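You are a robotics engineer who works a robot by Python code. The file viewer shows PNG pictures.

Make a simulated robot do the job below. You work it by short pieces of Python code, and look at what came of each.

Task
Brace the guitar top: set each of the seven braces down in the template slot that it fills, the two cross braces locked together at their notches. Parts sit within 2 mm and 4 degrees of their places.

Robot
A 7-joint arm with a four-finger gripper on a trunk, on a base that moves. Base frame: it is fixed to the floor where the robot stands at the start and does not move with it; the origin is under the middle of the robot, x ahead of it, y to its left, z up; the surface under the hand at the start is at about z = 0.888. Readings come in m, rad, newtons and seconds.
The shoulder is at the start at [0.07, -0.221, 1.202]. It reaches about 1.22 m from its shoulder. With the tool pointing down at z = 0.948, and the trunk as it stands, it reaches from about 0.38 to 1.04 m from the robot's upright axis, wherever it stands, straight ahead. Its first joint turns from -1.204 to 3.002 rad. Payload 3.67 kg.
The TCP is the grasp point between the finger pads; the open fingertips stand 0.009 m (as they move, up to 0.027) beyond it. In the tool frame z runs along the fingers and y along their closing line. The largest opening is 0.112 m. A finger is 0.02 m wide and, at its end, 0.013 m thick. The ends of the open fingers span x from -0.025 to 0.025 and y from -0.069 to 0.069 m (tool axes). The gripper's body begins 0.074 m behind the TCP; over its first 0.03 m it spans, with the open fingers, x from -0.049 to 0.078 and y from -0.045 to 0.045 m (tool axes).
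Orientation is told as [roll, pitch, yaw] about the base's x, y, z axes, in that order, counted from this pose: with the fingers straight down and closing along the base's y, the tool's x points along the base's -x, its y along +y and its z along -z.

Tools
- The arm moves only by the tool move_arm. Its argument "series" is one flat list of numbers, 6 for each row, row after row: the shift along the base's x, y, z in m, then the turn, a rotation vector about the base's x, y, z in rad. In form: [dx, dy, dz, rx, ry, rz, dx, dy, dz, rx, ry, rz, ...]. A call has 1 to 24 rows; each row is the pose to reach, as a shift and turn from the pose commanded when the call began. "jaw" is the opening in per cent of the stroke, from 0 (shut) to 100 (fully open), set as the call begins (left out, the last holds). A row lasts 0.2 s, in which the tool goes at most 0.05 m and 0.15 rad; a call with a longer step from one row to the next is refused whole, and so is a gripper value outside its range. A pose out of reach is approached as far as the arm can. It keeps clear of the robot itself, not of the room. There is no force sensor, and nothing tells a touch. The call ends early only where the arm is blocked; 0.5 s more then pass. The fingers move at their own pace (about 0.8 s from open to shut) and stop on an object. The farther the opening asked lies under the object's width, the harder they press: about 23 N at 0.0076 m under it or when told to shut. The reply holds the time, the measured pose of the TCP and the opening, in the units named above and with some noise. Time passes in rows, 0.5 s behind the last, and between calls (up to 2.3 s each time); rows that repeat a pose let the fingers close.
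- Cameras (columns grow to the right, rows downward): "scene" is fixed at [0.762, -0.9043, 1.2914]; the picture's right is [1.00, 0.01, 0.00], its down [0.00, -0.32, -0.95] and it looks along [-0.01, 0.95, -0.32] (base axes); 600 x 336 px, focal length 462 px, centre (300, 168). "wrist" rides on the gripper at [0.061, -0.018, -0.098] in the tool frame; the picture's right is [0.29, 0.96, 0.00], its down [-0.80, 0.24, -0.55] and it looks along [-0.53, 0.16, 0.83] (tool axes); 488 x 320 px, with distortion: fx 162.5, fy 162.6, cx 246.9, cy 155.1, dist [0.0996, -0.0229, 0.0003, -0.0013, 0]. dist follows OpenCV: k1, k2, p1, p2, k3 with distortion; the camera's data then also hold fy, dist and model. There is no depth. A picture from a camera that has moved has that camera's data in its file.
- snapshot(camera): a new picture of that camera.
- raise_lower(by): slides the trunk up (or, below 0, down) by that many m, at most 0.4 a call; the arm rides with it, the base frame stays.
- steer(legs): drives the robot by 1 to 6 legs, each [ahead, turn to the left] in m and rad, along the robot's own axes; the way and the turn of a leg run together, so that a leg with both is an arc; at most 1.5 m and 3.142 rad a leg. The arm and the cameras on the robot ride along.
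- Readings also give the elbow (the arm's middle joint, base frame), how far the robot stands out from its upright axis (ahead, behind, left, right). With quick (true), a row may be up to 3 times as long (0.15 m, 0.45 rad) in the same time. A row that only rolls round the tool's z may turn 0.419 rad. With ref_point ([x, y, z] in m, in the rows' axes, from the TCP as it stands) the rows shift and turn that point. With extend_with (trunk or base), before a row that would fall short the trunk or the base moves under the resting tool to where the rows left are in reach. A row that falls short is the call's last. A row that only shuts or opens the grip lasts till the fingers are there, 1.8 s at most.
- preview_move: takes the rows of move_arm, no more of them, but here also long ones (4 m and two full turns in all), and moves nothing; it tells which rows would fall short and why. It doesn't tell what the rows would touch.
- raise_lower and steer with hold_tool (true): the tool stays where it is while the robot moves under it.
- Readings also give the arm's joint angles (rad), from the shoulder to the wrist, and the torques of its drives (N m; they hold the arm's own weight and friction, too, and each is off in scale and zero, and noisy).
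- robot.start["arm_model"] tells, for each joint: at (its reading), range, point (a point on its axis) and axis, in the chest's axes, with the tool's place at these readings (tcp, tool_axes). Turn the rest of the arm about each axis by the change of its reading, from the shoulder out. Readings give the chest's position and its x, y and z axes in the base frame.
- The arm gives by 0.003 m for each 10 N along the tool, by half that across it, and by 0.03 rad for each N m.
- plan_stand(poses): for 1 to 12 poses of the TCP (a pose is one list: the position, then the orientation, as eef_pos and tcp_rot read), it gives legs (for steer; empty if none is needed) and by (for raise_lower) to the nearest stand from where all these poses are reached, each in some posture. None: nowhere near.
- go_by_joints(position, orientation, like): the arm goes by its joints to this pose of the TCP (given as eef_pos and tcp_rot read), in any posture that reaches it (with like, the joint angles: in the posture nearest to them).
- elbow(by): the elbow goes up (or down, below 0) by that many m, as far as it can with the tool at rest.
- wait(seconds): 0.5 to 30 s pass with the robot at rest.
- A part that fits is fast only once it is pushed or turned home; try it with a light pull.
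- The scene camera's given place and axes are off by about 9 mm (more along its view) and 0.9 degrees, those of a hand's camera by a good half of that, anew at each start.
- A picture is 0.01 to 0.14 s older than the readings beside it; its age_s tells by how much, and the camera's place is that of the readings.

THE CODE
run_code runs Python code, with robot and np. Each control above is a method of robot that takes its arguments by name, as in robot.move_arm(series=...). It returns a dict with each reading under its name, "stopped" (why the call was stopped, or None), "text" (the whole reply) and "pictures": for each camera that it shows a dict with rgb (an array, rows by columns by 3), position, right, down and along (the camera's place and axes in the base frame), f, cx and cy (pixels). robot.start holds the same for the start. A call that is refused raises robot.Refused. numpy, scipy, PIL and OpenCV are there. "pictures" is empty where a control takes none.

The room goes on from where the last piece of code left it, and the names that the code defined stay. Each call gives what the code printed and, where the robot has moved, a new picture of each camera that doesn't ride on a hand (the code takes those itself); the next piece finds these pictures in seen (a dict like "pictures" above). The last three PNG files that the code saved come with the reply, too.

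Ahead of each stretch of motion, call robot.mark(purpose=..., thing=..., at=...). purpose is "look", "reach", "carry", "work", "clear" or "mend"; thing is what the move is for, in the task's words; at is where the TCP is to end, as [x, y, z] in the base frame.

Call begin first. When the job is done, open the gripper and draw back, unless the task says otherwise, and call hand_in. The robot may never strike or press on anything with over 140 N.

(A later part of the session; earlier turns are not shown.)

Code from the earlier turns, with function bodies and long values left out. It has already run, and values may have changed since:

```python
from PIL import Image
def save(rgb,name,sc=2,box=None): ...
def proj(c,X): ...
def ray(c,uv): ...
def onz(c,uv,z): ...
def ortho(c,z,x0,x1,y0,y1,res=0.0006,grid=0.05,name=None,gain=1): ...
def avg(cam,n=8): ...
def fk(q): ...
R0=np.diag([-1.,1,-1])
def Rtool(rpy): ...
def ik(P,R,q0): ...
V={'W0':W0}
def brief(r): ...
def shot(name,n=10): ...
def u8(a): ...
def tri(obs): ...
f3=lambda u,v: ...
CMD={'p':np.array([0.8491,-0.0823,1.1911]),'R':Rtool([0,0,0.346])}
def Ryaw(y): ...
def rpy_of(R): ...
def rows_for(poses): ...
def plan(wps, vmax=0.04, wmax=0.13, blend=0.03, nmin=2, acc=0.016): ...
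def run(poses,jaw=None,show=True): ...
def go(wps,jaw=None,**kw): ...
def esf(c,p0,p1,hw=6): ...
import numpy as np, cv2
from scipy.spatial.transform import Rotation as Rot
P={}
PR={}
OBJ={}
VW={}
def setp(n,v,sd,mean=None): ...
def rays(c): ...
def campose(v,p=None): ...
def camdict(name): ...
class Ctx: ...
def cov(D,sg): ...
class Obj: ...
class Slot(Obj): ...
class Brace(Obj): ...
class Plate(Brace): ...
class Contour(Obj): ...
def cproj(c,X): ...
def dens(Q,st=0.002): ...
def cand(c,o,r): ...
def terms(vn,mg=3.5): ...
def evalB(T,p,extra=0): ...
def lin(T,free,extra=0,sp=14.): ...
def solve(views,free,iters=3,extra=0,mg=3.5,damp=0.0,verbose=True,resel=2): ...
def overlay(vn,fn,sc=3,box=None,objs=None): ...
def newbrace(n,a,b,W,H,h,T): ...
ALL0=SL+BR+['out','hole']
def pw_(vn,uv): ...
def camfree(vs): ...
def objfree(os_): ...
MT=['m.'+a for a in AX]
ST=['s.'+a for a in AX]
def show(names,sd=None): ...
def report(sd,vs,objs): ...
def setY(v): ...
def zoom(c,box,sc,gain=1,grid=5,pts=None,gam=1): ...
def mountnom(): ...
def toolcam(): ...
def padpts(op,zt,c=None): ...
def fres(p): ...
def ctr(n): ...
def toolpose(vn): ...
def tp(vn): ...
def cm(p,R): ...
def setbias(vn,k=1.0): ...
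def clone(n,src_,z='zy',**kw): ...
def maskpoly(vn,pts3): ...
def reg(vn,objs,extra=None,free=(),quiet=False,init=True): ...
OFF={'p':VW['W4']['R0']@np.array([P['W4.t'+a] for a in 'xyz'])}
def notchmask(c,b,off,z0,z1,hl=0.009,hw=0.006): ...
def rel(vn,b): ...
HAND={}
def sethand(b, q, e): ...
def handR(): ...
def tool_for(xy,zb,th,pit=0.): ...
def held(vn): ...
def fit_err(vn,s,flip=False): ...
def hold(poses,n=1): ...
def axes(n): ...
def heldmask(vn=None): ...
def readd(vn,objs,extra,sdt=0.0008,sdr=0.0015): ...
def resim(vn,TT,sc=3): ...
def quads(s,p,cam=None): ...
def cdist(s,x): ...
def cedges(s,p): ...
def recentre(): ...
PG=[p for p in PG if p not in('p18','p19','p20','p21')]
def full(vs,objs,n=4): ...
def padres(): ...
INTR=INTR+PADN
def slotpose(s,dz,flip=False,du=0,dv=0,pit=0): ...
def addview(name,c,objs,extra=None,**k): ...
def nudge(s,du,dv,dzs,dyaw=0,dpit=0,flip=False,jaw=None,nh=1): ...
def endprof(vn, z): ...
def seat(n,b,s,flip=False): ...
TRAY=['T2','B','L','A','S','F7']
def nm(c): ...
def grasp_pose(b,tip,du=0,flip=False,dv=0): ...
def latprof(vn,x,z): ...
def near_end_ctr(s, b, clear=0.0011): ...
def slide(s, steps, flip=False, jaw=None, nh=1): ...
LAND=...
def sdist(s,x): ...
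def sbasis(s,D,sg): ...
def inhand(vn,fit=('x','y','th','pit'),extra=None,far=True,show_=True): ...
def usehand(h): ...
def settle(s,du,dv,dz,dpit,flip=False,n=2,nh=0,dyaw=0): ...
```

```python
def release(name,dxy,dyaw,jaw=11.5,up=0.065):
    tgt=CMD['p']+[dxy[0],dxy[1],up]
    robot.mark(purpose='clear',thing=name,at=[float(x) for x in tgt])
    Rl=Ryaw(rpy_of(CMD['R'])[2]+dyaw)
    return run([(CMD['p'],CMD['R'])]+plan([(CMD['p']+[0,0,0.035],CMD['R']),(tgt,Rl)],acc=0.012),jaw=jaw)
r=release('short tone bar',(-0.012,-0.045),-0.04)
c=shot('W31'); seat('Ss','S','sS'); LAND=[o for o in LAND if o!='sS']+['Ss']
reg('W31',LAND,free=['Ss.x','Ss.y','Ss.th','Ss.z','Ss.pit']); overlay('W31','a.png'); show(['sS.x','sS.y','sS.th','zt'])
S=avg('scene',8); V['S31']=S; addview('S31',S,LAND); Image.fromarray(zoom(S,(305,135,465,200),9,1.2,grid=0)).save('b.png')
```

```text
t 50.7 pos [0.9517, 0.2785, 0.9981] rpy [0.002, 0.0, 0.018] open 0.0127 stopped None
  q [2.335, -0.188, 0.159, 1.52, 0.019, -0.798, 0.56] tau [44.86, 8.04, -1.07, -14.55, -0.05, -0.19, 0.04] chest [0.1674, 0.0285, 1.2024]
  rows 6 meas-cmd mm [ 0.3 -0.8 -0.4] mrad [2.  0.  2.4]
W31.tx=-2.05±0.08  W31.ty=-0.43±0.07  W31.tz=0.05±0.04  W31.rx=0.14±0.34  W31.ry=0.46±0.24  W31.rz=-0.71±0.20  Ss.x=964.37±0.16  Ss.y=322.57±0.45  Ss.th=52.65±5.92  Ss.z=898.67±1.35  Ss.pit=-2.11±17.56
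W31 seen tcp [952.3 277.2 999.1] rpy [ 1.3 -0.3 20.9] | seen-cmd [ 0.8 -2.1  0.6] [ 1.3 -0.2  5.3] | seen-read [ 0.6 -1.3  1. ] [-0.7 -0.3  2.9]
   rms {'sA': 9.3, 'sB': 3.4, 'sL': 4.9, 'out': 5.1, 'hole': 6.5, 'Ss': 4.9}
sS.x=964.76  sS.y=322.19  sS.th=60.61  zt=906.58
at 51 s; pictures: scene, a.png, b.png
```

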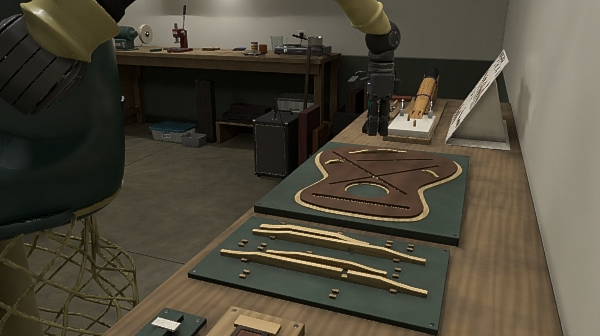

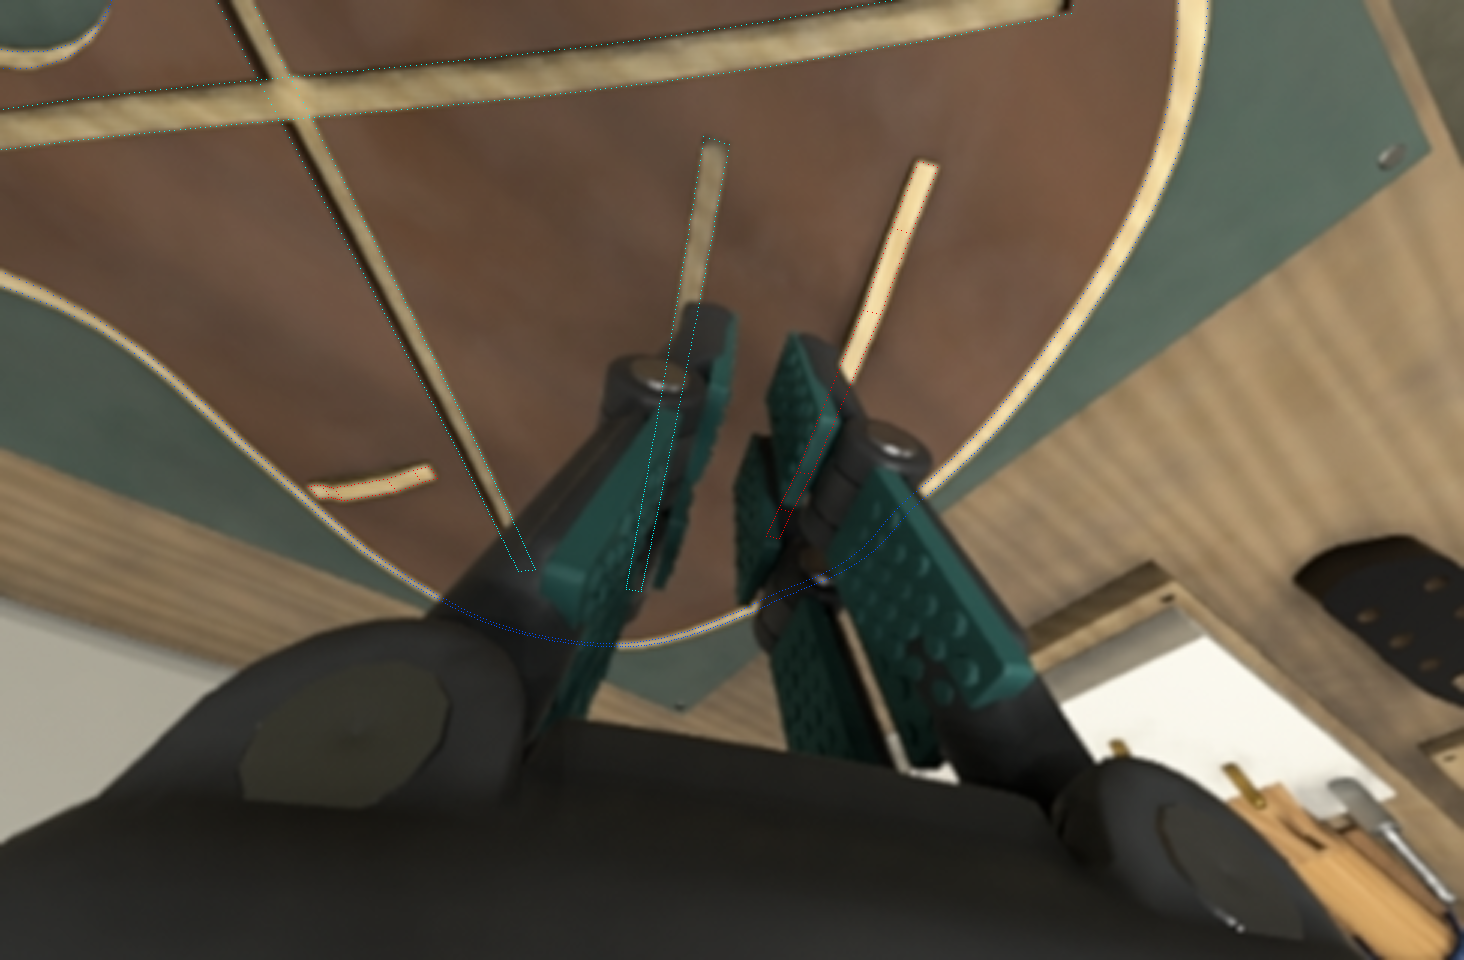

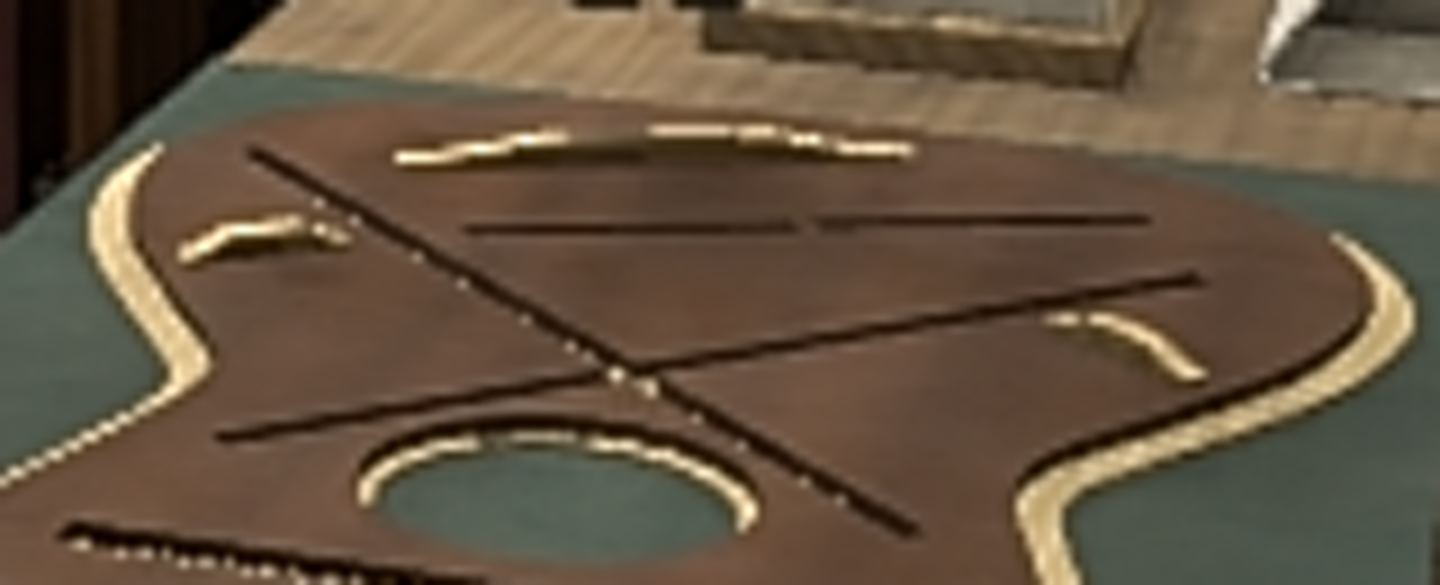

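```python
for k in('x','y','th'): P['Ss.'+k]=P['sS.'+k]
P['Ss.z']=P['zt']-P['dslot']; P['Ss.pit']=0; OBJ['Ss'].passive=True
BIAS={'p':np.array([0.0007,-0.001,0.0004]),'r':np.array([0.0,0.001,0.001])}
robot.mark(purpose='reach',thing='long tone bar',at=[float(x) for x in grasp_pose('L',0.0085)[0]])
r=go([cm(*grasp_pose('L',0.068)),cm(*grasp_pose('L',0.024))],blend=0.04,vmax=0.045)
c=shot('W32'); reg('W32',TRAY+LAND+PG,extra=nm(c)); overlay('W32','a.png'); rel('W32','L')
```

```text
t 55.1 pos [0.7945, -0.2455, 0.9409] rpy [-0.003, -0.001, -0.335] open 0.0127 stopped None
  q [2.63, 0.319, -0.436, 2.258, -0.161, -0.29, 0.304] tau [27.48, -15.57, -0.08, -7.33, -0.01, 0.01, 0.06] chest [0.1677, 0.0281, 1.203]
  rows 16 meas-cmd mm [ 0.7 -0.3  0.9] mrad [-3.2  1.1  5.7]
W32.tx=2.10±0.05  W32.ty=2.51±0.08  W32.tz=-0.99±0.06  W32.rx=5.09±0.34  W32.ry=-12.38±0.30  W32.rz=-9.35±0.26
W32 seen tcp [ 794.7 -244.9  942.1] rpy [ -18.5   -1.6 -335.5] | seen-cmd [0.9 0.4 2.1] [-18.    5.6   5.2] | seen-read [0.2 0.6 1.2] [-14.8   4.5  -0.5]
   rms {'T2': 34.2, 'B': 17.6, 'L': 7.6, 'A': 8.0, 'sT': 18.7, 'sA': 13.6, 'out': 35.5, 'hole': 23.4}
  tips in L frame mm [-0.23  0.86 25.75] mrad [-18.5  -1.6   4.2]
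at 55 s; pictures: scene, a.png
```

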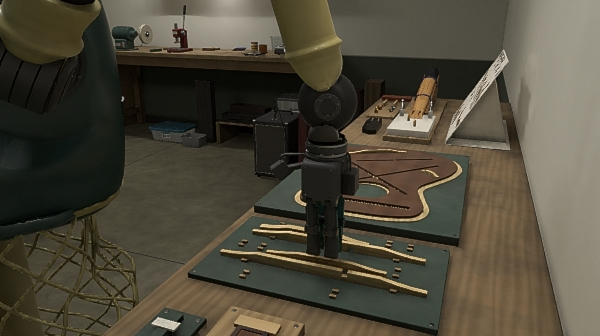

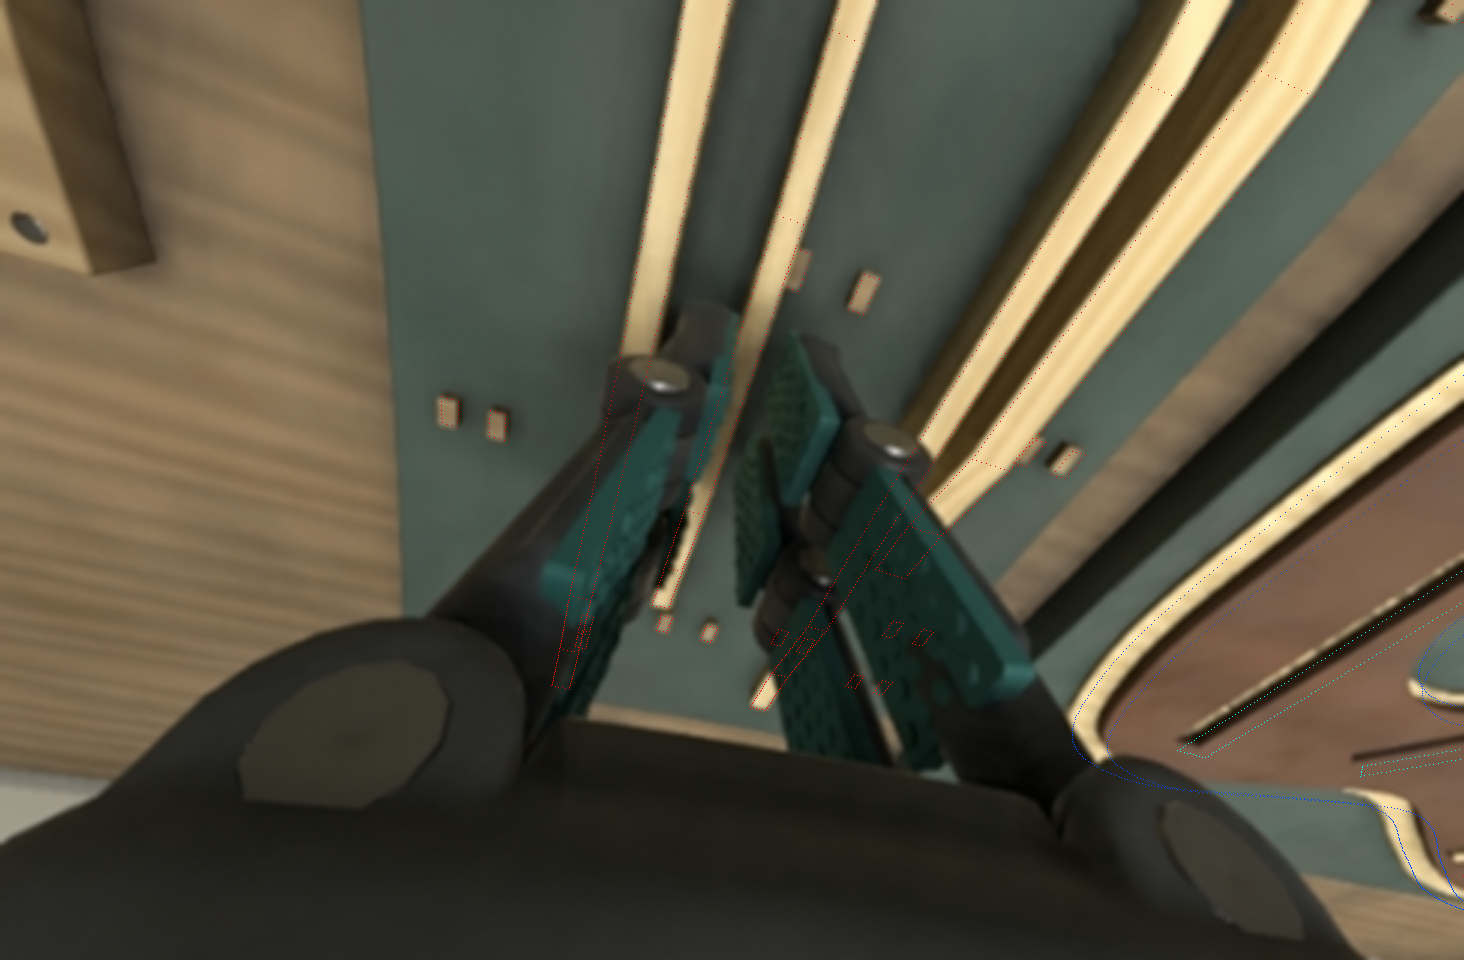

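```python
def reg(vn,objs,extra=None,free=(),quiet=False,init=True):
    best=None; keep={n:P[n] for n in free}
    for st in ([np.zeros(3),OFF['p'],np.array([0,0,0.002])]):
        P.update(keep); addview(vn,V[vn],objs,extra=extra,sdt=0.0012,sdr=0.002); v=VW[vn]; fr=camfree([vn])
        for a,x in zip('xyz',v['R0'].T@st): P[vn+'.t'+a]=x
        solve([vn],fr,iters=4,extra=2,mg=8,verbose=False,resel=2)
        solve([vn],fr+list(free),iters=2,extra=1,mg=5,verbose=False,resel=2)
        sd,TT=solve([vn],fr+list(free),iters=4,verbose=False,resel=2)
        cost=np.mean(np.log1p((np.concatenate([T['r'] for T in TT])/10)**2)); worst=max(T['r'].std() for T in TT if len(T['r'])>150)
        if best is None or cost<best[0]: best=(cost,{n:P[n] for n in fr+list(free)},sd,TT)
        if worst<12: break
    cost,pp,sd,TT=best; P.update(pp); OFF['p']=v['R0']@np.array([P[vn+'.t'+a] for a in 'xyz'])
    if not quiet:
        show(fr+list(free),sd); tp(vn); print('   rms',{T['o'].n:round(float(T['r'].std()),1) for T in TT if not T['o'].n.startswith('p')})
    return sd
reg('W32',TRAY+LAND+PG,extra=nm(V['W32'])); q,e=rel('W32','L')
```

```text
W32.tx=0.13±0.03  W32.ty=1.95±0.05  W32.tz=-1.07±0.04  W32.rx=-0.57±0.20  W32.ry=-0.43±0.19  W32.rz=-1.55±0.13
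W32 seen tcp [ 794.7 -245.5  942.2] rpy [  -3.2   -2.9 -335.5] | seen-cmd [ 0.9 -0.3  2.2] [-3.9 -0.7  5.2] | seen-read [0.2 0.  1.3] [-0.8 -1.7 -0.5]
   rms {'T2': 4.8, 'B': 5.4, 'L': 7.2, 'A': 8.2, 'sT': 6.3, 'sA': 2.5, 'out': 6.7, 'hole': 5.4}
  tips in L frame mm [-0.    0.65 25.82] mrad [-3.2 -2.9  4.2]
at 55 s; pictures: none, as the robot has not moved
```

```python
setbias('W32'); BIAS['p'][2]-=0.0008; BIAS['r'][2]-=0.002; BIAS['p'][1]-=0.0003
r=go([cm(*grasp_pose('L',0.016)),cm(*grasp_pose('L',0.0087))],acc=0.006,blend=0.004)
r=run([(CMD['p'],CMD['R'])],jaw=0)
HM=[np.array([(243,112),(278,0),(302,0),(265,112)]),np.array([(230,170),(242,170),(222,222),(210,222)])]
TRAY.remove('L'); c=shot('W33'); reg('W33',TRAY+LAND+PG,extra=nm(c)+HM); q,e=rel('W33','L'); sethand('L',q,e)
h=inhand('W33',fit=('y','th'))
```

```text
t 56.0 pos [0.7947, -0.2451, 0.9258] rpy [0.005, 0.002, -0.344] open 0.0127 stopped None
  q [2.599, 0.34, -0.428, 2.253, -0.157, -0.264, 0.305] tau [28.8, -15.48, -0.68, -6.89, -0.02, 0.01, 0.1] chest [0.1677, 0.028, 1.203]
  rows 3 meas-cmd mm [1.  0.5 2.2] mrad [ 1.4 -0.5 -1.1]
t 56.6 pos [0.7945, -0.246, 0.9247] rpy [0.005, 0.002, -0.344] open 0.0073 stopped None
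  q [2.601, 0.34, -0.429, 2.255, -0.157, -0.262, 0.304] tau [29.24, -15.56, -0.65, -6.17, 0.04, -0.02, 0.12] chest [0.1677, 0.028, 1.203]
  rows 1 meas-cmd mm [ 0.8 -0.4  1.1] mrad [ 1.4 -0.5 -1.1]
W33.tx=1.15±0.03  W33.ty=0.25±0.05  W33.tz=-0.53±0.04  W33.rx=-1.53±0.21  W33.ry=-0.55±0.20  W33.rz=-0.97±0.15
W33 seen tcp [ 794.3 -245.8  925.4] rpy [   5.6    1.2 -343.8] | seen-cmd [ 0.7 -0.2  1.8] [ 1.7 -1.4 -0.9] | seen-read [-0.2  0.2  0.7] [ 0.3 -1.   0.2]
   rms {'T2': 4.9, 'B': 4.9, 'A': 7.5, 'sT': 3.6, 'sA': 2.2, 'out': 6.8, 'hole': 1.7}
  tips in L frame mm [-0.36  0.45  9.05] mrad [ 5.6  1.2 -4.1]
held.y=-0.19±0.02  held.th=-0.90±0.31
at 57 s; pictures: scene, h1.png, h2.png, h.png
```

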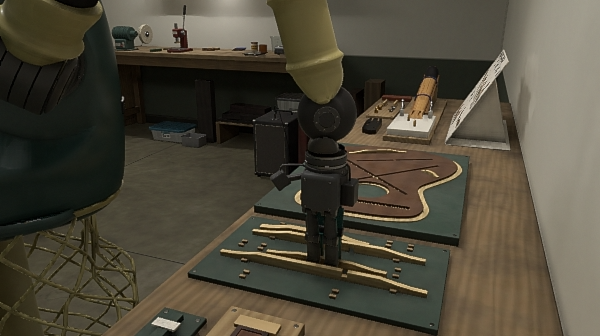

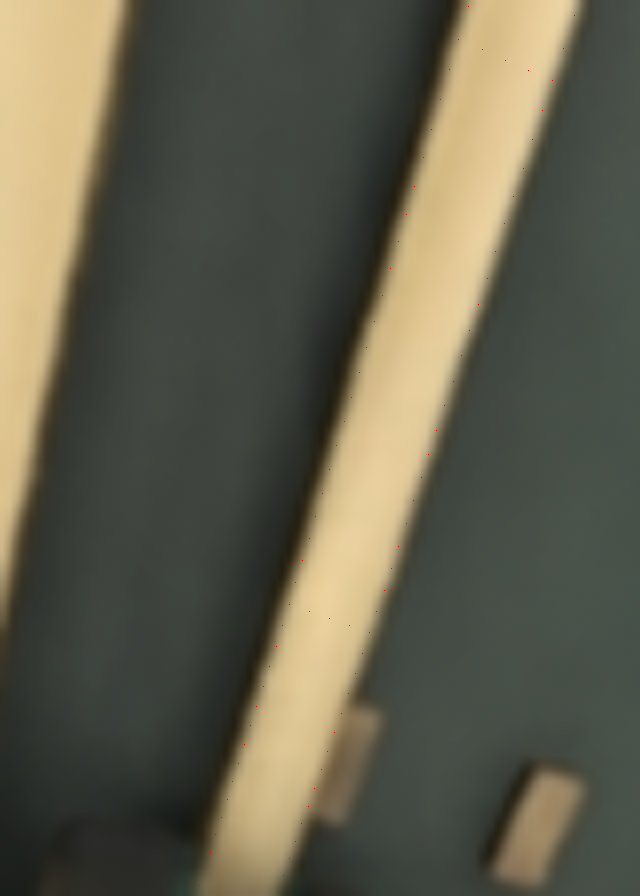

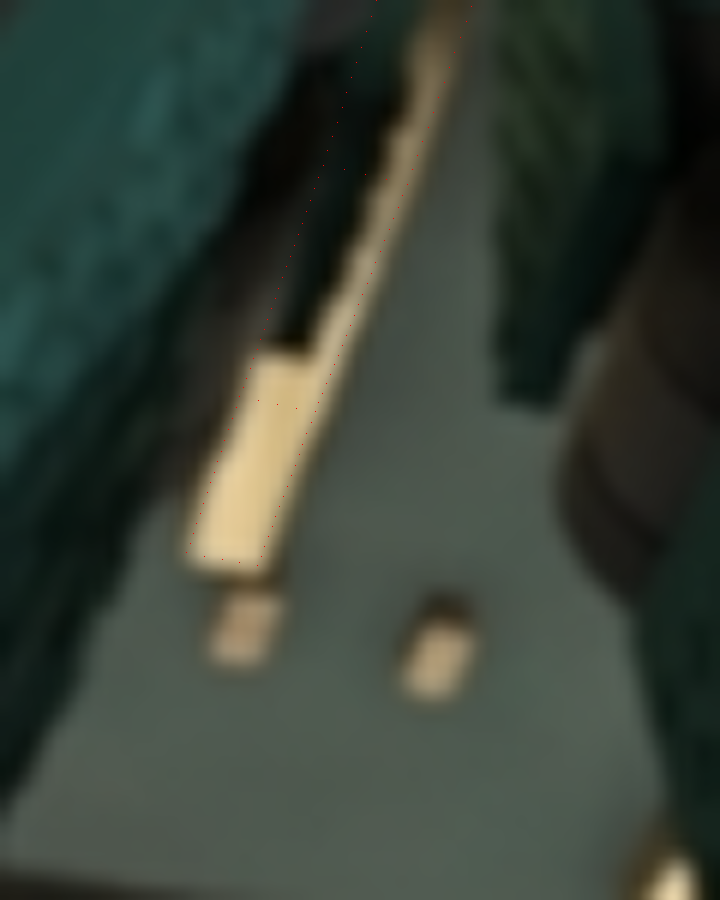

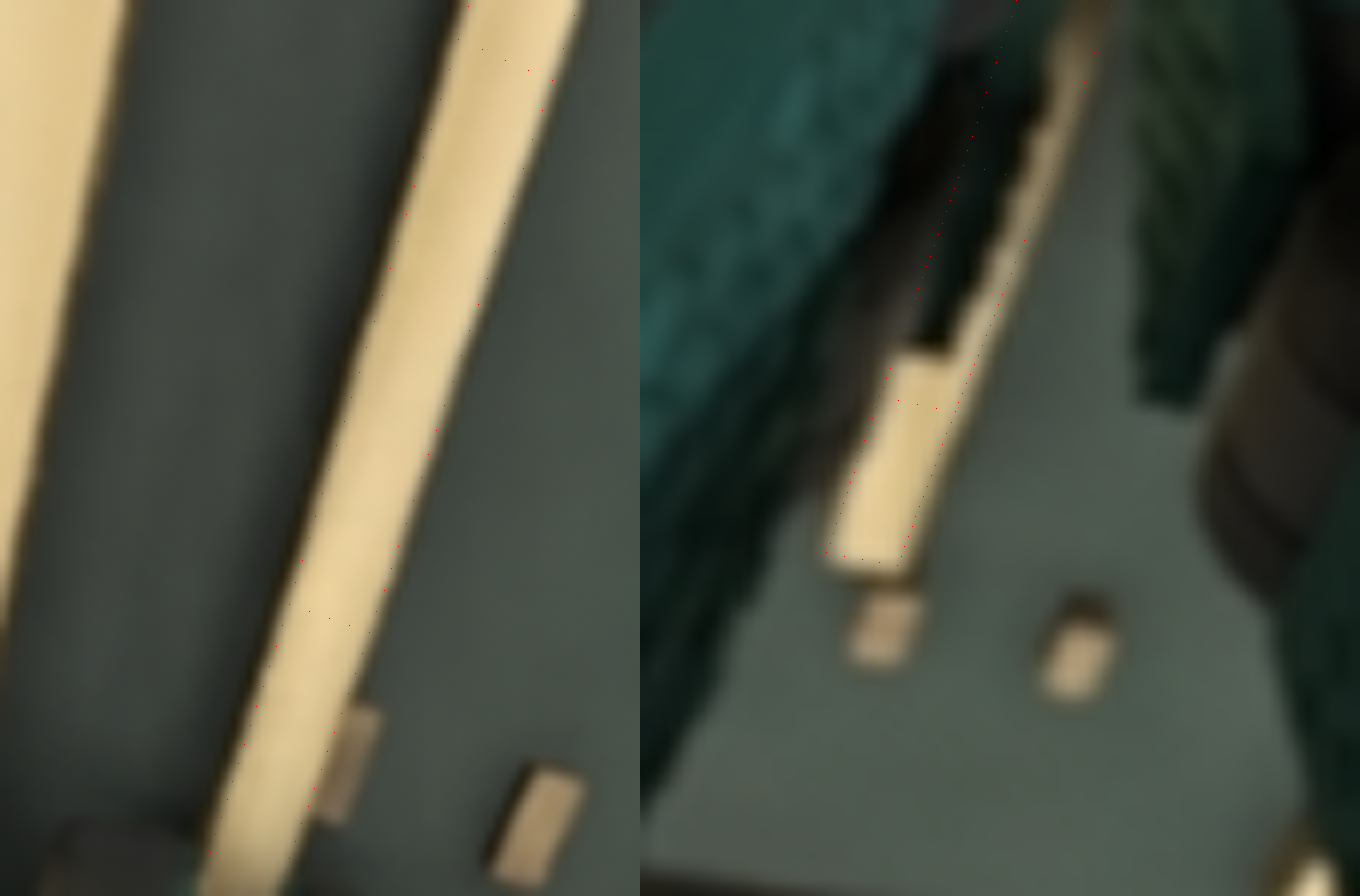

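```python
usehand(h)
robot.mark(purpose='carry',thing='long tone bar',at=[float(x) for x in slotpose('sL',-P['dslot'])[0]])
BIAS={'p':np.array([0.0011,-0.0015,0.0007]),'r':np.array([0.002,0.002,0.005])}; al=-0.016
poses=plan([(CMD['p']+[0,0,0.07],CMD['R']),cm(*slotpose('sL',0.058,du=0.0008,pit=al)),cm(*slotpose('sL',0.0045,du=0.0008,pit=al))],blend=0.035,vmax=0.045,acc=0.013)
print(len(poses)); r=run(hold(poses))
c=shot('W34'); reg('W34',LAND,extra=heldmask()); overlay('W34','a.png'); h=inhand('W34',fit=('y','th'),show_=False); q,e=fit_err('W34','sL')
```

```text
18
t 61.0 pos [1.0014, 0.2639, 0.9475] rpy [-0.001, -0.016, 0.072] open 0.0073 stopped None
  q [2.217, -0.152, 0.127, 1.422, -0.028, -0.77, 0.494] tau [48.84, 7.09, -1.7, -14.66, -0.08, -0.06, 0.08] chest [0.1679, 0.0285, 1.2035]
  rows 19 meas-cmd mm [1.6 1.2 1.6] mrad [1.1 0.8 1.2]
W34.tx=-1.63±0.07  W34.ty=-0.48±0.28  W34.tz=-1.06±0.25  W34.rx=-1.63±0.71  W34.ry=0.38±0.49  W34.rz=0.31±0.46
W34 seen tcp [1000.5  261.7  948.4] rpy [  0.9 -17.7  74. ] | seen-cmd [ 0.7 -1.1  2.5] [ 3.1 -0.8  3.3] | seen-read [-0.9 -2.2  0.9] [ 2.  -1.6  2.1]
   rms {'sB': 3.9, 'sL': 1.6, 'out': 9.8}
held.y=-0.18±0.02  held.th=-1.70±0.35
  L foot in sL frame mm [0.51 0.51 6.28] mrad [  0.9 -18.9  -1.8] ends y [0.69 0.33] z [4.34 8.22]
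at 61 s; pictures: scene, a.png
```

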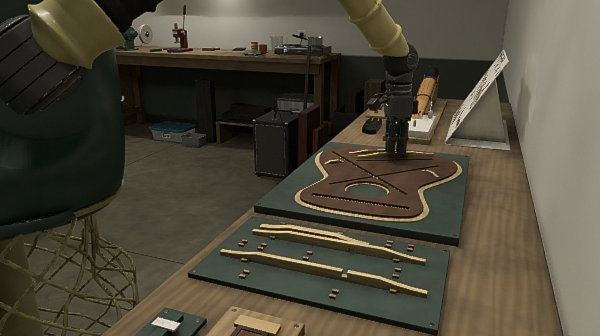

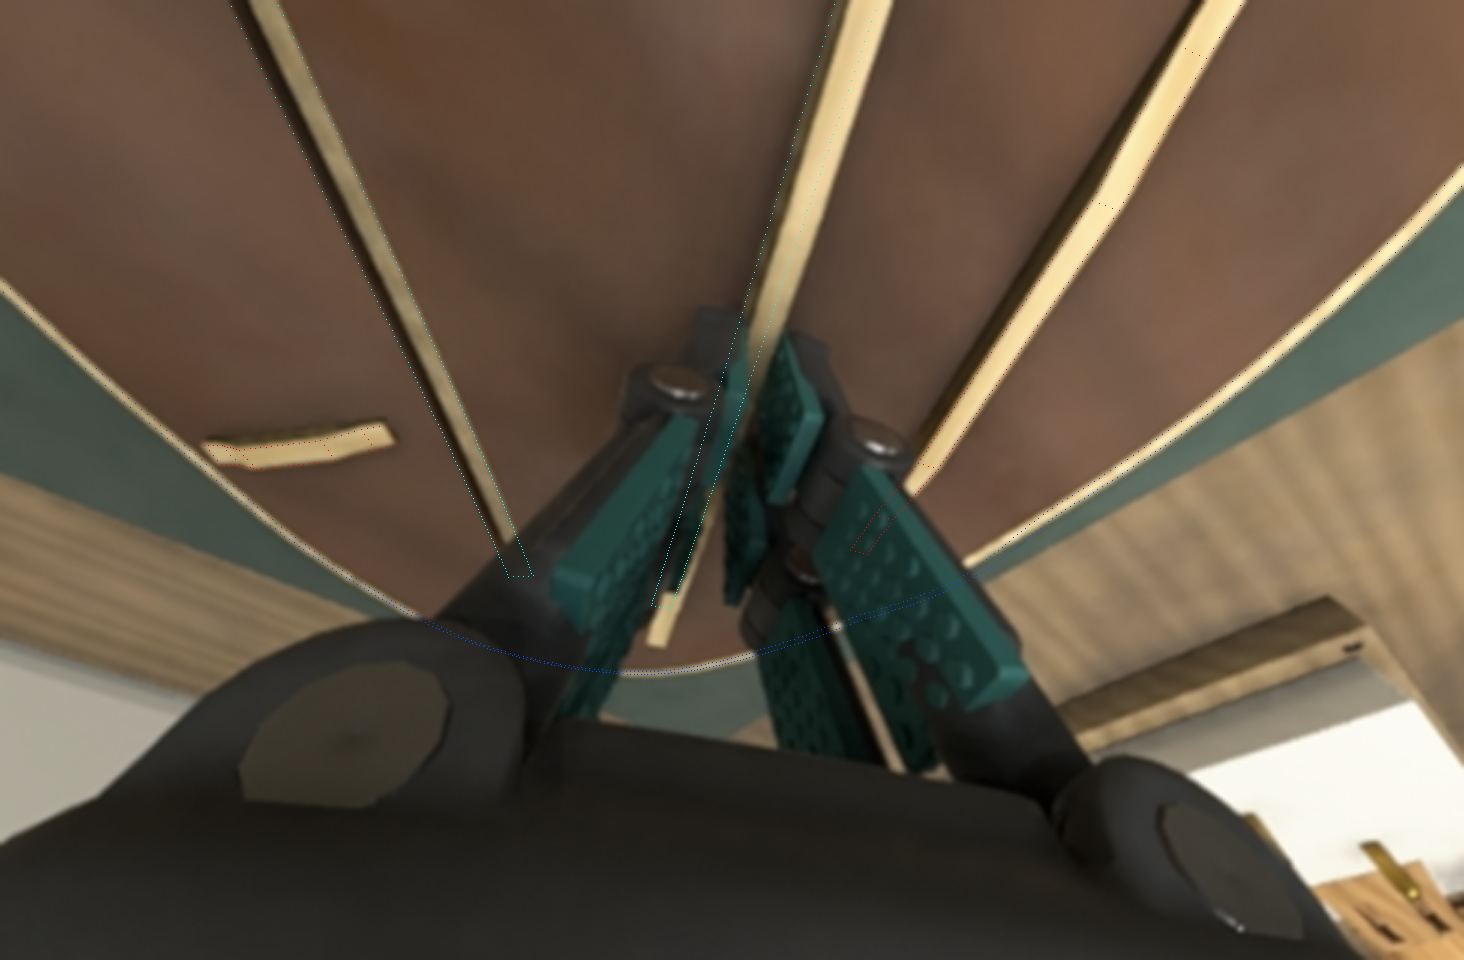

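```python
usehand(h)
for n in('Ss','F7s'):
    OBJ[n].passive=False; PR[n+'.z']=(P['zt']-P['dslot'],0.0002); P[n+'.z']=PR[n+'.z'][0]
readd('W31',LAND,None,sdt=0.0012,sdr=0.002); readd('W34',LAND,heldmask(),sdt=0.0012,sdr=0.002)
VW['W27']['objs']=[o for o in VW['W27']['objs'] if o!='sS']
VS=['W0','W1','W2','W4','W5','W7','W8','W9','W14','W15','W17','W18','W23','W24','W26','W27','W31','W34','S0']
SEATF=lambda ns:[n+'.'+k for n in ns for k in('x','y','th','z')]
def full(vs,objs,n=2,more=()):
    for k in range(n):
        recentre()
        for m_ in more:
            if m_.endswith('.z'): PR[m_]=(P['zt']-P['dslot'],0.0003)
        sd,TT=solve(vs,camfree(vs)+MT+ST+INTR+objfree(objs)+list(more),iters=2,verbose=False,resel=2)
        print(np.round(ctr('sFL')*1000,2),np.round(ctr('A')*1000,2),round(P['zt'],5),round(P['A.L'],5),np.sqrt(np.mean(np.concatenate([T['r'] for T in TT])**2)).round(3))
    return sd,TT
sd,TT=full(VS,ALL0+PG+['T2'],2,SEATF(['Ss','F7s'])); TIP=P['pad.tip']
for o in('sS','sFR','sL'): show(OBJ[o].names()[:5],sd)
show(SEATF(['Ss','F7s'])+['zt','zy'],sd)
solve(['W33'],camfree(['W33']),iters=3,verbose=False); q,e=rel('W33','L'); sethand('L',q,e); h=inhand('W34',fit=('y','th'),show_=False); usehand(h); tp('W34'); q,e=fit_err('W34','sL')
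```

```text
[837.56 232.9 ] [ 780.8 -271.9] 0.90634 0.34461 6.434
[837.58 232.93] [ 780.8  -271.89] 0.90609 0.34463 6.398
sS.x=964.80±0.53  sS.y=322.83±0.37  sS.th=60.60±1.27  sS.L=162.40±0.75  sS.W=8.14±0.08
sFR.x=1066.37±0.39  sFR.y=148.46±0.37  sFR.th=-1054.90±5.06  sFR.L=54.20±0.49  sFR.W=8.09±0.22
sL.x=1001.05±0.38  sL.y=261.55±0.34  sL.th=74.43±0.89  sL.L=205.66±0.30  sL.W=7.98±0.03
Ss.x=964.59±0.40  Ss.y=322.93±0.37  Ss.th=58.43±1.05  Ss.z=900.26±0.22  F7s.x=1066.02±0.37  F7s.y=148.99±0.31  F7s.th=-1054.94±1.47  F7s.z=900.71±0.22  zt=906.09±0.22  zy=889.42±0.22
  tips in L frame mm [-0.4   0.44  9.07] mrad [ 5.4  1.2 -4.7]
held.y=-0.17±0.02  held.th=-1.25±0.35
W34 seen tcp [1001.   262.3  948.1] rpy [  0.1 -16.4  73.1] | seen-cmd [ 1.2 -0.4  2.1] [2.2 0.5 2.3] | seen-read [-0.4 -1.6  0.6] [ 1.1 -0.3  1.1]
  L foot in sL frame mm [0.99 0.63 6.25] mrad [  0.1 -17.6  -2.6] ends y [0.89 0.36] z [4.44 8.05]
at 61 s; pictures: none, as the robot has not moved
```

```python
r=nudge('sL',0,-0.0007,[-0.0015,-0.003],dyaw=0.002)
c=shot('W35'); reg('W35',LAND,extra=heldmask()); q,e=fit_err('W35','sL')
```

```text
t 61.8 pos [1.0004, 0.262, 0.9427] rpy [-0.001, -0.016, 0.072] open 0.0073 stopped None
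  q [2.213, -0.152, 0.127, 1.424, -0.028, -0.764, 0.494] tau [48.6, 6.22, -1.09, -14.26, -0.04, 0.07, 0.08] chest [0.1677, 0.0284, 1.2035]
  rows 3 meas-cmd mm [ 0.6 -0.  -0.2] mrad [ 1.1  0.8 -0.8]
W35.tx=-1.35±0.03  W35.ty=0.60±0.05  W35.tz=-1.96±0.05  W35.rx=2.96±0.22  W35.ry=1.33±0.21  W35.rz=-2.27±0.24
W35 seen tcp [1001.2  261.   944.6] rpy [  0.4 -16.6  72.9] | seen-cmd [ 1.4 -1.   1.7] [2.5 0.3 0.1] | seen-read [ 0.8 -1.   1.9] [ 1.4 -0.5  0.9]
   rms {'sB': 4.0, 'sL': 1.5, 'out': 8.8, 'F7s': 9.2, 'Ss': 6.7}
  L foot in sL frame mm [ 1.15 -0.68  2.78] mrad [  0.4 -17.8  -2.8] ends y [-0.39 -0.96] z [0.96 4.6 ]
at 62 s; pictures: scene
```

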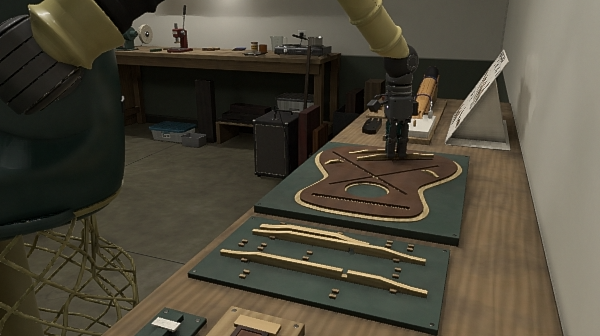

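```python
r=slide('sL',[(0,0.0007,-0.0004),(0,0.0007,-0.0018),(0,0.0007,-0.0034)])
c=shot('W36'); reg('W36',LAND,extra=heldmask()); q,e=fit_err('W36','sL')
```

```text
t 62.9 pos [1.0009, 0.2632, 0.9399] rpy [-0.001, -0.016, 0.072] open 0.0073 stopped None
  q [2.208, -0.154, 0.126, 1.422, -0.028, -0.761, 0.494] tau [48.68, 6.19, -1.03, -14.08, -0.11, 0.11, 0.05] chest [0.1676, 0.0284, 1.2035]
  rows 4 meas-cmd mm [1.1 0.5 0.4] mrad [ 1.1  0.8 -0.8]
W36.tx=-0.99±0.03  W36.ty=-0.04±0.05  W36.tz=-1.07±0.05  W36.rx=2.02±0.22  W36.ry=2.18±0.21  W36.rz=-0.10±0.25
W36 seen tcp [1001.1  261.9  941.3] rpy [  0.2 -16.2  73. ] | seen-cmd [ 1.3 -0.9  1.7] [2.3 0.6 0.2] | seen-read [ 0.2 -1.3  1.4] [ 1.2 -0.1  1. ]
   rms {'sB': 3.8, 'sL': 2.1, 'out': 7.9, 'F7s': 8.8, 'Ss': 6.8}
  L foot in sL frame mm [ 1.01  0.13 -0.55] mrad [  0.2 -17.4  -2.7] ends y [ 0.41 -0.14] z [-2.33  1.24]
at 63 s; pictures: scene
```

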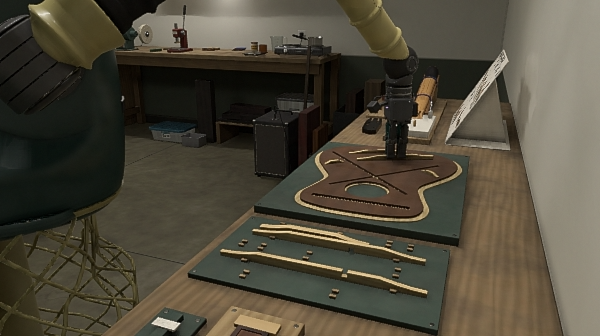

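```python
r=slide('sL',[(-0.0012,0,-0.0002),(-0.0016,0,-0.0016),(-0.0016,0,-0.0032)])
c=shot('W37'); reg('W37',LAND,extra=heldmask()); q,e=fit_err('W37','sL')
zfar=q[2]-e[1]*P['L.L']/2
if zfar<-0.001 and q[2]<-0.0028:
    r=settle('sL',0.0003,0,-(P['dslot']+q[2])-0.0004,-e[1]+0.002,n=3,nh=1)
    c=shot('W38'); reg('W38',LAND,extra=heldmask()); q,e=fit_err('W38','sL'); h=inhand('W38',fit=('y','th','pit'),show_=False)
```

```text
t 64.2 pos [1.0002, 0.2628, 0.9377] rpy [-0.001, -0.017, 0.074] open 0.0073 stopped None
  q [2.206, -0.155, 0.126, 1.426, -0.028, -0.756, 0.494] tau [48.29, 6.9, -0.21, -12.77, 0.19, -0.24, 0.15] chest [0.1678, 0.0283, 1.2035]
  rows 4 meas-cmd mm [2.  0.2 1.4] mrad [ 1.2 -0.2  1.2]
W37.tx=-0.73±0.03  W37.ty=0.75±0.05  W37.tz=-0.83±0.05  W37.rx=1.68±0.21  W37.ry=-1.12±0.20  W37.rz=-1.77±0.25
W37 seen tcp [999.8 261.9 937.9] rpy [ -1.3 -16.3  73.5] | seen-cmd [ 1.6 -0.7  1.6] [0.8 0.4 0.7] | seen-read [-0.4 -0.9  0.2] [-0.4  0.6 -0.5]
   rms {'sB': 3.9, 'sL': 3.0, 'out': 8.0, 'F7s': 9.0, 'Ss': 6.9}
  L foot in sL frame mm [-0.24  0.2  -3.92] mrad [ -1.3 -17.5  -2.2] ends y [ 0.43 -0.02] z [-5.72 -2.12]
t 65.2 pos [0.9998, 0.2637, 0.9349] rpy [-0.002, 0.002, 0.075] open 0.0073 stopped None
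  q [2.196, -0.148, 0.129, 1.41, -0.026, -0.778, 0.49] tau [48.91, 5.25, 0.73, -14.16, 0.23, 0.44, 0.01] chest [0.1676, 0.0282, 1.2035]
  rows 4 meas-cmd mm [0.6 1.  0.9] mrad [ 0.2 -0.8  2.2]
W38.tx=-1.61±0.03  W38.ty=0.49±0.05  W38.tz=-0.81±0.05  W38.rx=-1.38±0.20  W38.ry=2.37±0.19  W38.rz=-0.22±0.24
W38 seen tcp [1000.1  261.8  936. ] rpy [ 0.3  0.3 73.7] | seen-cmd [ 0.9 -0.9  2. ] [ 2.7 -2.4  0.9] | seen-read [ 0.3 -1.9  1.1] [ 2.4 -1.5 -1.3]
   rms {'sB': 3.9, 'sL': 1.8, 'out': 8.3, 'F7s': 9.0, 'Ss': 7.0}
  L foot in sL frame mm [-0.55  0.17 -5.81] mrad [ 0.3 -0.9 -1.9] ends y [ 0.37 -0.03] z [-5.9  -5.72]
held.y=-0.18±0.02  held.th=-1.90±0.38  held.pit=-4.58±1.21
at 65 s; pictures: scene
```

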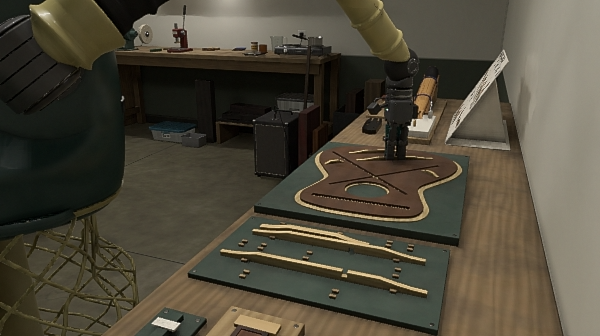

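```python
r=release('long tone bar',(-0.018,-0.045),-0.04)
c=shot('W39'); seat('Ls','L','sL'); LAND=[o for o in LAND if o!='sL']+['Ls']; PR['Ls.z']=(P['Ls.z'],0.0003)
reg('W39',LAND,free=SEATF(['Ls'])); overlay('W39','a.png'); show(['sL.x','sL.y','sL.th'])
uA,vA=axes('sA'); uB,vB=axes('sB'); ab=np.linalg.solve(np.c_[uA,-uB],ctr('sB')-ctr('sA')); print('crossing along sA, sB',ab*1000)
def sideview(vn,b,y,x0,x1,z0=-0.002,z1=0.02,res=0.00005,top=None):
    c=camdict(vn); o,R=OBJ[b].frame(P); xs=np.arange(x0,x1,res)
    if top is None: X,Z=np.meshgrid(xs,np.arange(z1,z0,-res)); Q=np.stack([X,np.full_like(X,y),Z],-1)
    else: X,Y=np.meshgrid(xs,np.arange(0.011,-0.011,-res)); Q=np.stack([X,Y,np.full_like(X,top)],-1)
    uv=cproj(c,Q@R.T+o)[0].astype(np.float32); im=u8(255*(np.maximum(cv2.remap(c['rgb'].astype(np.float32),uv[...,0],uv[...,1],cv2.INTER_CUBIC),0)/255)**0.7).copy()
    for x in np.arange(np.ceil(x0*1000),x1*1000):
        u=int((x/1000-x0)/res); cv2.line(im,(u,0),(u,12 if x%5==0 else 5),(0,255,255))
        if x%5==0: cv2.putText(im,'%d'%x,(u-8,26),0,0.45,(0,255,255))
    return im
ims=[sideview('W15','A',0,0.035,0.068,top=P['A.H']),sideview('W15','A',-P['A.W']/2,0.035,0.068),sideview('W15','B',-P['B.W']/2,0.018,0.051),sideview('S0','B',-P['B.W']/2,0.018,0.051)]
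ims=[i[:440,:660] for i in ims]; Image.fromarray(np.vstack([np.hstack(ims[:2]),np.hstack(ims[2:])])).save('b.png')
```

```text
t 67.3 pos [0.9821, 0.2176, 0.9995] rpy [-0.001, -0.003, 0.04] open 0.0127 stopped None
  q [2.334, -0.098, 0.129, 1.538, -0.04, -0.789, 0.496] tau [46.17, 5.07, -1.2, -14.54, -0.05, -0.13, 0.13] chest [0.1679, 0.0284, 1.203]
  rows 6 meas-cmd mm [ 0.9 -0.1  0.5] mrad [-0.9 -3.   7.2]
W39.tx=-0.68±0.05  W39.ty=-0.75±0.07  W39.tz=-0.87±0.03  W39.rx=-0.68±0.31  W39.ry=-0.38±0.17  W39.rz=-1.39±0.15  Ls.x=1000.29±0.07  Ls.y=261.86±0.11  Ls.th=72.98±0.76  Ls.z=899.86±0.28
W39 seen tcp [ 982.4  217.4 1000.2] rpy [ 0.4 -2.6 41.2] | seen-cmd [ 1.2 -0.3  1.2] [ 0.5 -2.6  8.4] | seen-read [ 0.3 -0.2  0.7] [1.4 0.5 1.2]
   rms {'sA': 9.0, 'sB': 3.6, 'out': 7.9, 'hole': 4.3, 'F7s': 11.8, 'Ss': 6.3, 'Ls': 4.6}
sL.x=1001.05  sL.y=261.55  sL.th=74.43
crossing along sA, sB [ 47.58214241 -32.6115933 ]
at 67 s; pictures: scene, a.png, b.png
```

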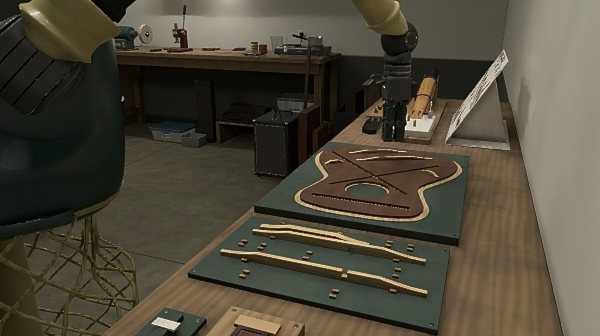

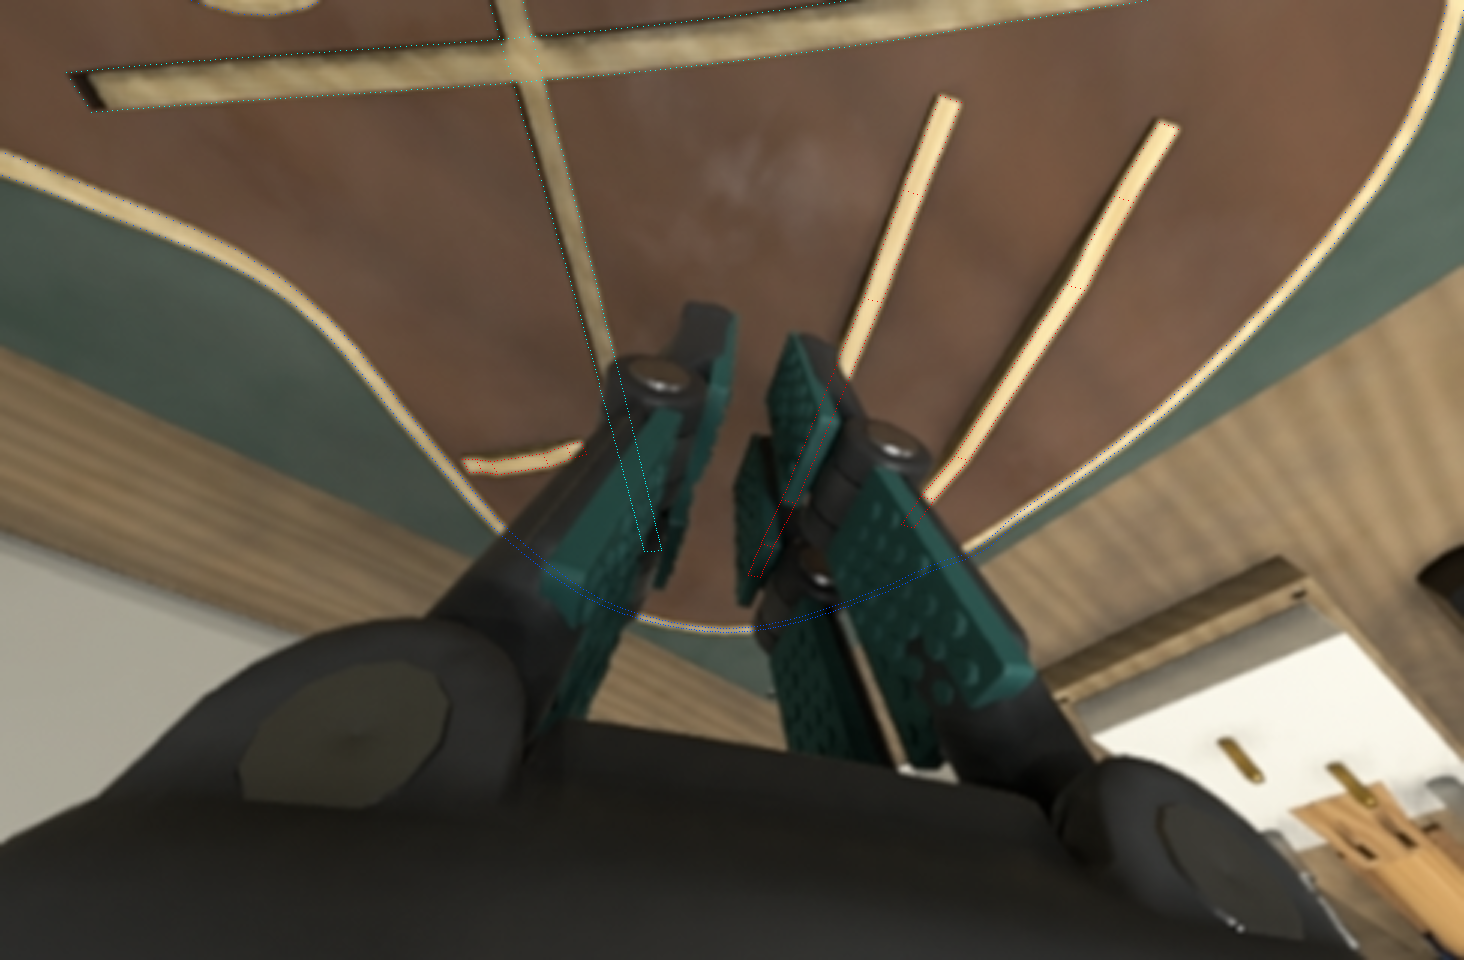

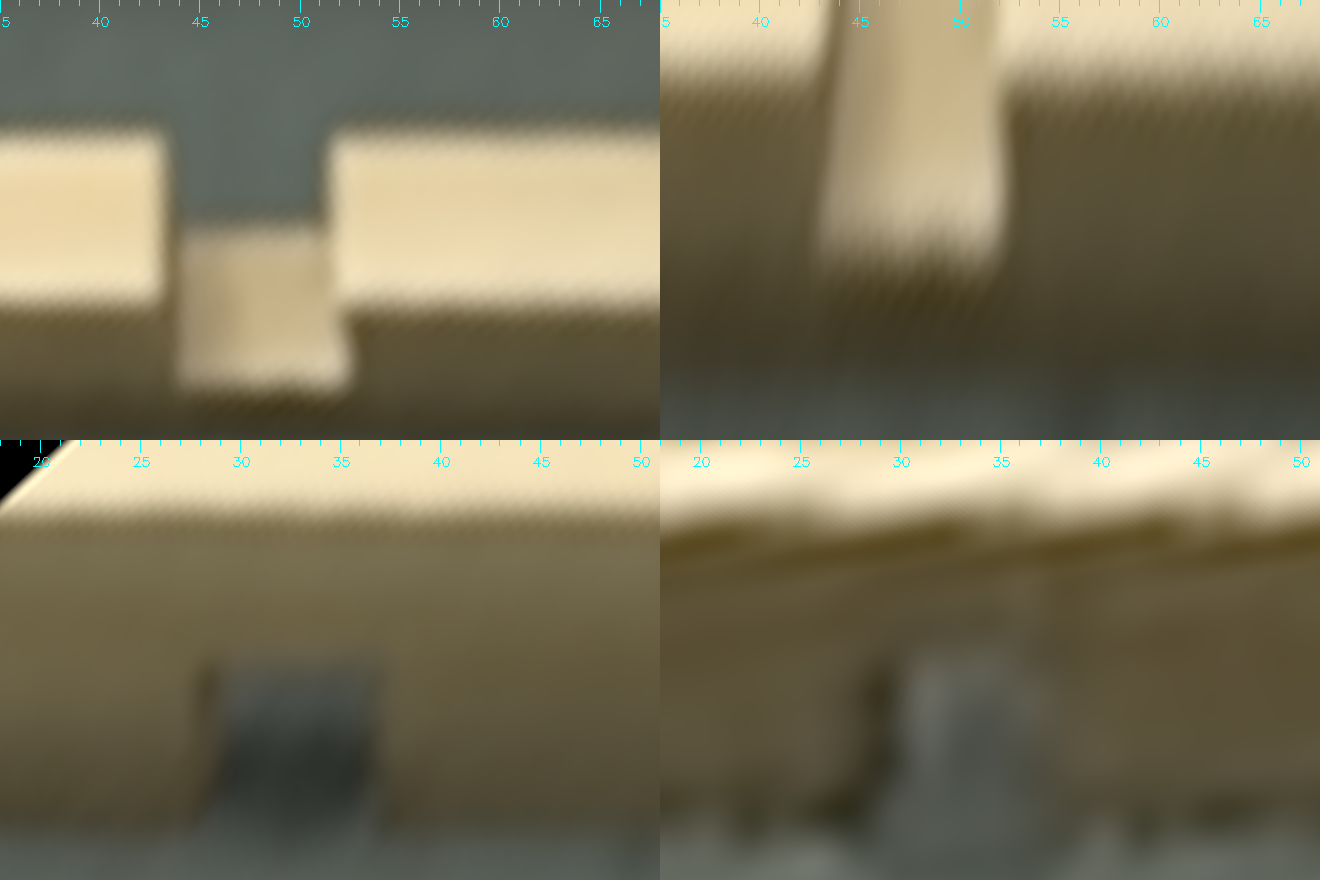

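```python
def nm(c):
    out=[]
    if 'A' in TRAY: out+=notchmask(c,'A',0.0474,0.007,0.017,hl=0.007)
    if 'B' in TRAY: out+=notchmask(c,'B',0.0325,0,0.009,hl=0.007)
    return out
BIAS={'p':np.array([0.0008,-0.0006,0.0008]),'r':np.array([-0.001,0.0,0.002])}
robot.mark(purpose='reach',thing='cross brace with the notch on top',at=[float(x) for x in grasp_pose('A',0.0085)[0]])
r=go([cm(*grasp_pose('A',0.07)),cm(*grasp_pose('A',0.026))],blend=0.04,vmax=0.045,jaw=12.5+2.0)
c=shot('W40'); reg('W40',TRAY+LAND+PG,extra=nm(c)); overlay('W40','a.png'); rel('W40','A')
```

```text
t 70.6 pos [0.7788, -0.2707, 0.9429] rpy [-0.001, 0.0, -0.35] open 0.0156 stopped None
  q [2.662, 0.351, -0.492, 2.278, -0.182, -0.283, 0.279] tau [26.8, -17.53, -0.76, -7.05, -0.03, 0.04, 0.09] chest [0.1674, 0.0277, 1.2031]
  rows 15 meas-cmd mm [-1.2  0.6  1.6] mrad [-1.9  0.3  7.4]
W40.tx=1.12±0.04  W40.ty=-0.98±0.07  W40.tz=0.93±0.06  W40.rx=2.40±0.24  W40.ry=-0.16±0.28  W40.rz=0.78±0.17
W40 seen tcp [ 779.9 -271.6  942.9] rpy [  -0.4    1.3 -351.4] | seen-cmd [-0.1 -0.3  1.6] [-1.   1.4  6. ] | seen-read [ 1.1 -0.9 -0. ] [ 1.   1.1 -1.4]
   rms {'T2': 5.2, 'B': 5.2, 'A': 5.6, 'sT': 5.7, 'sA': 2.2, 'out': 6.3}
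  tips in A frame mm [-9.90e-01 -2.00e-02  2.68e+01] mrad [-0.4  1.3  4. ]
at 71 s; pictures: scene, a.png
```

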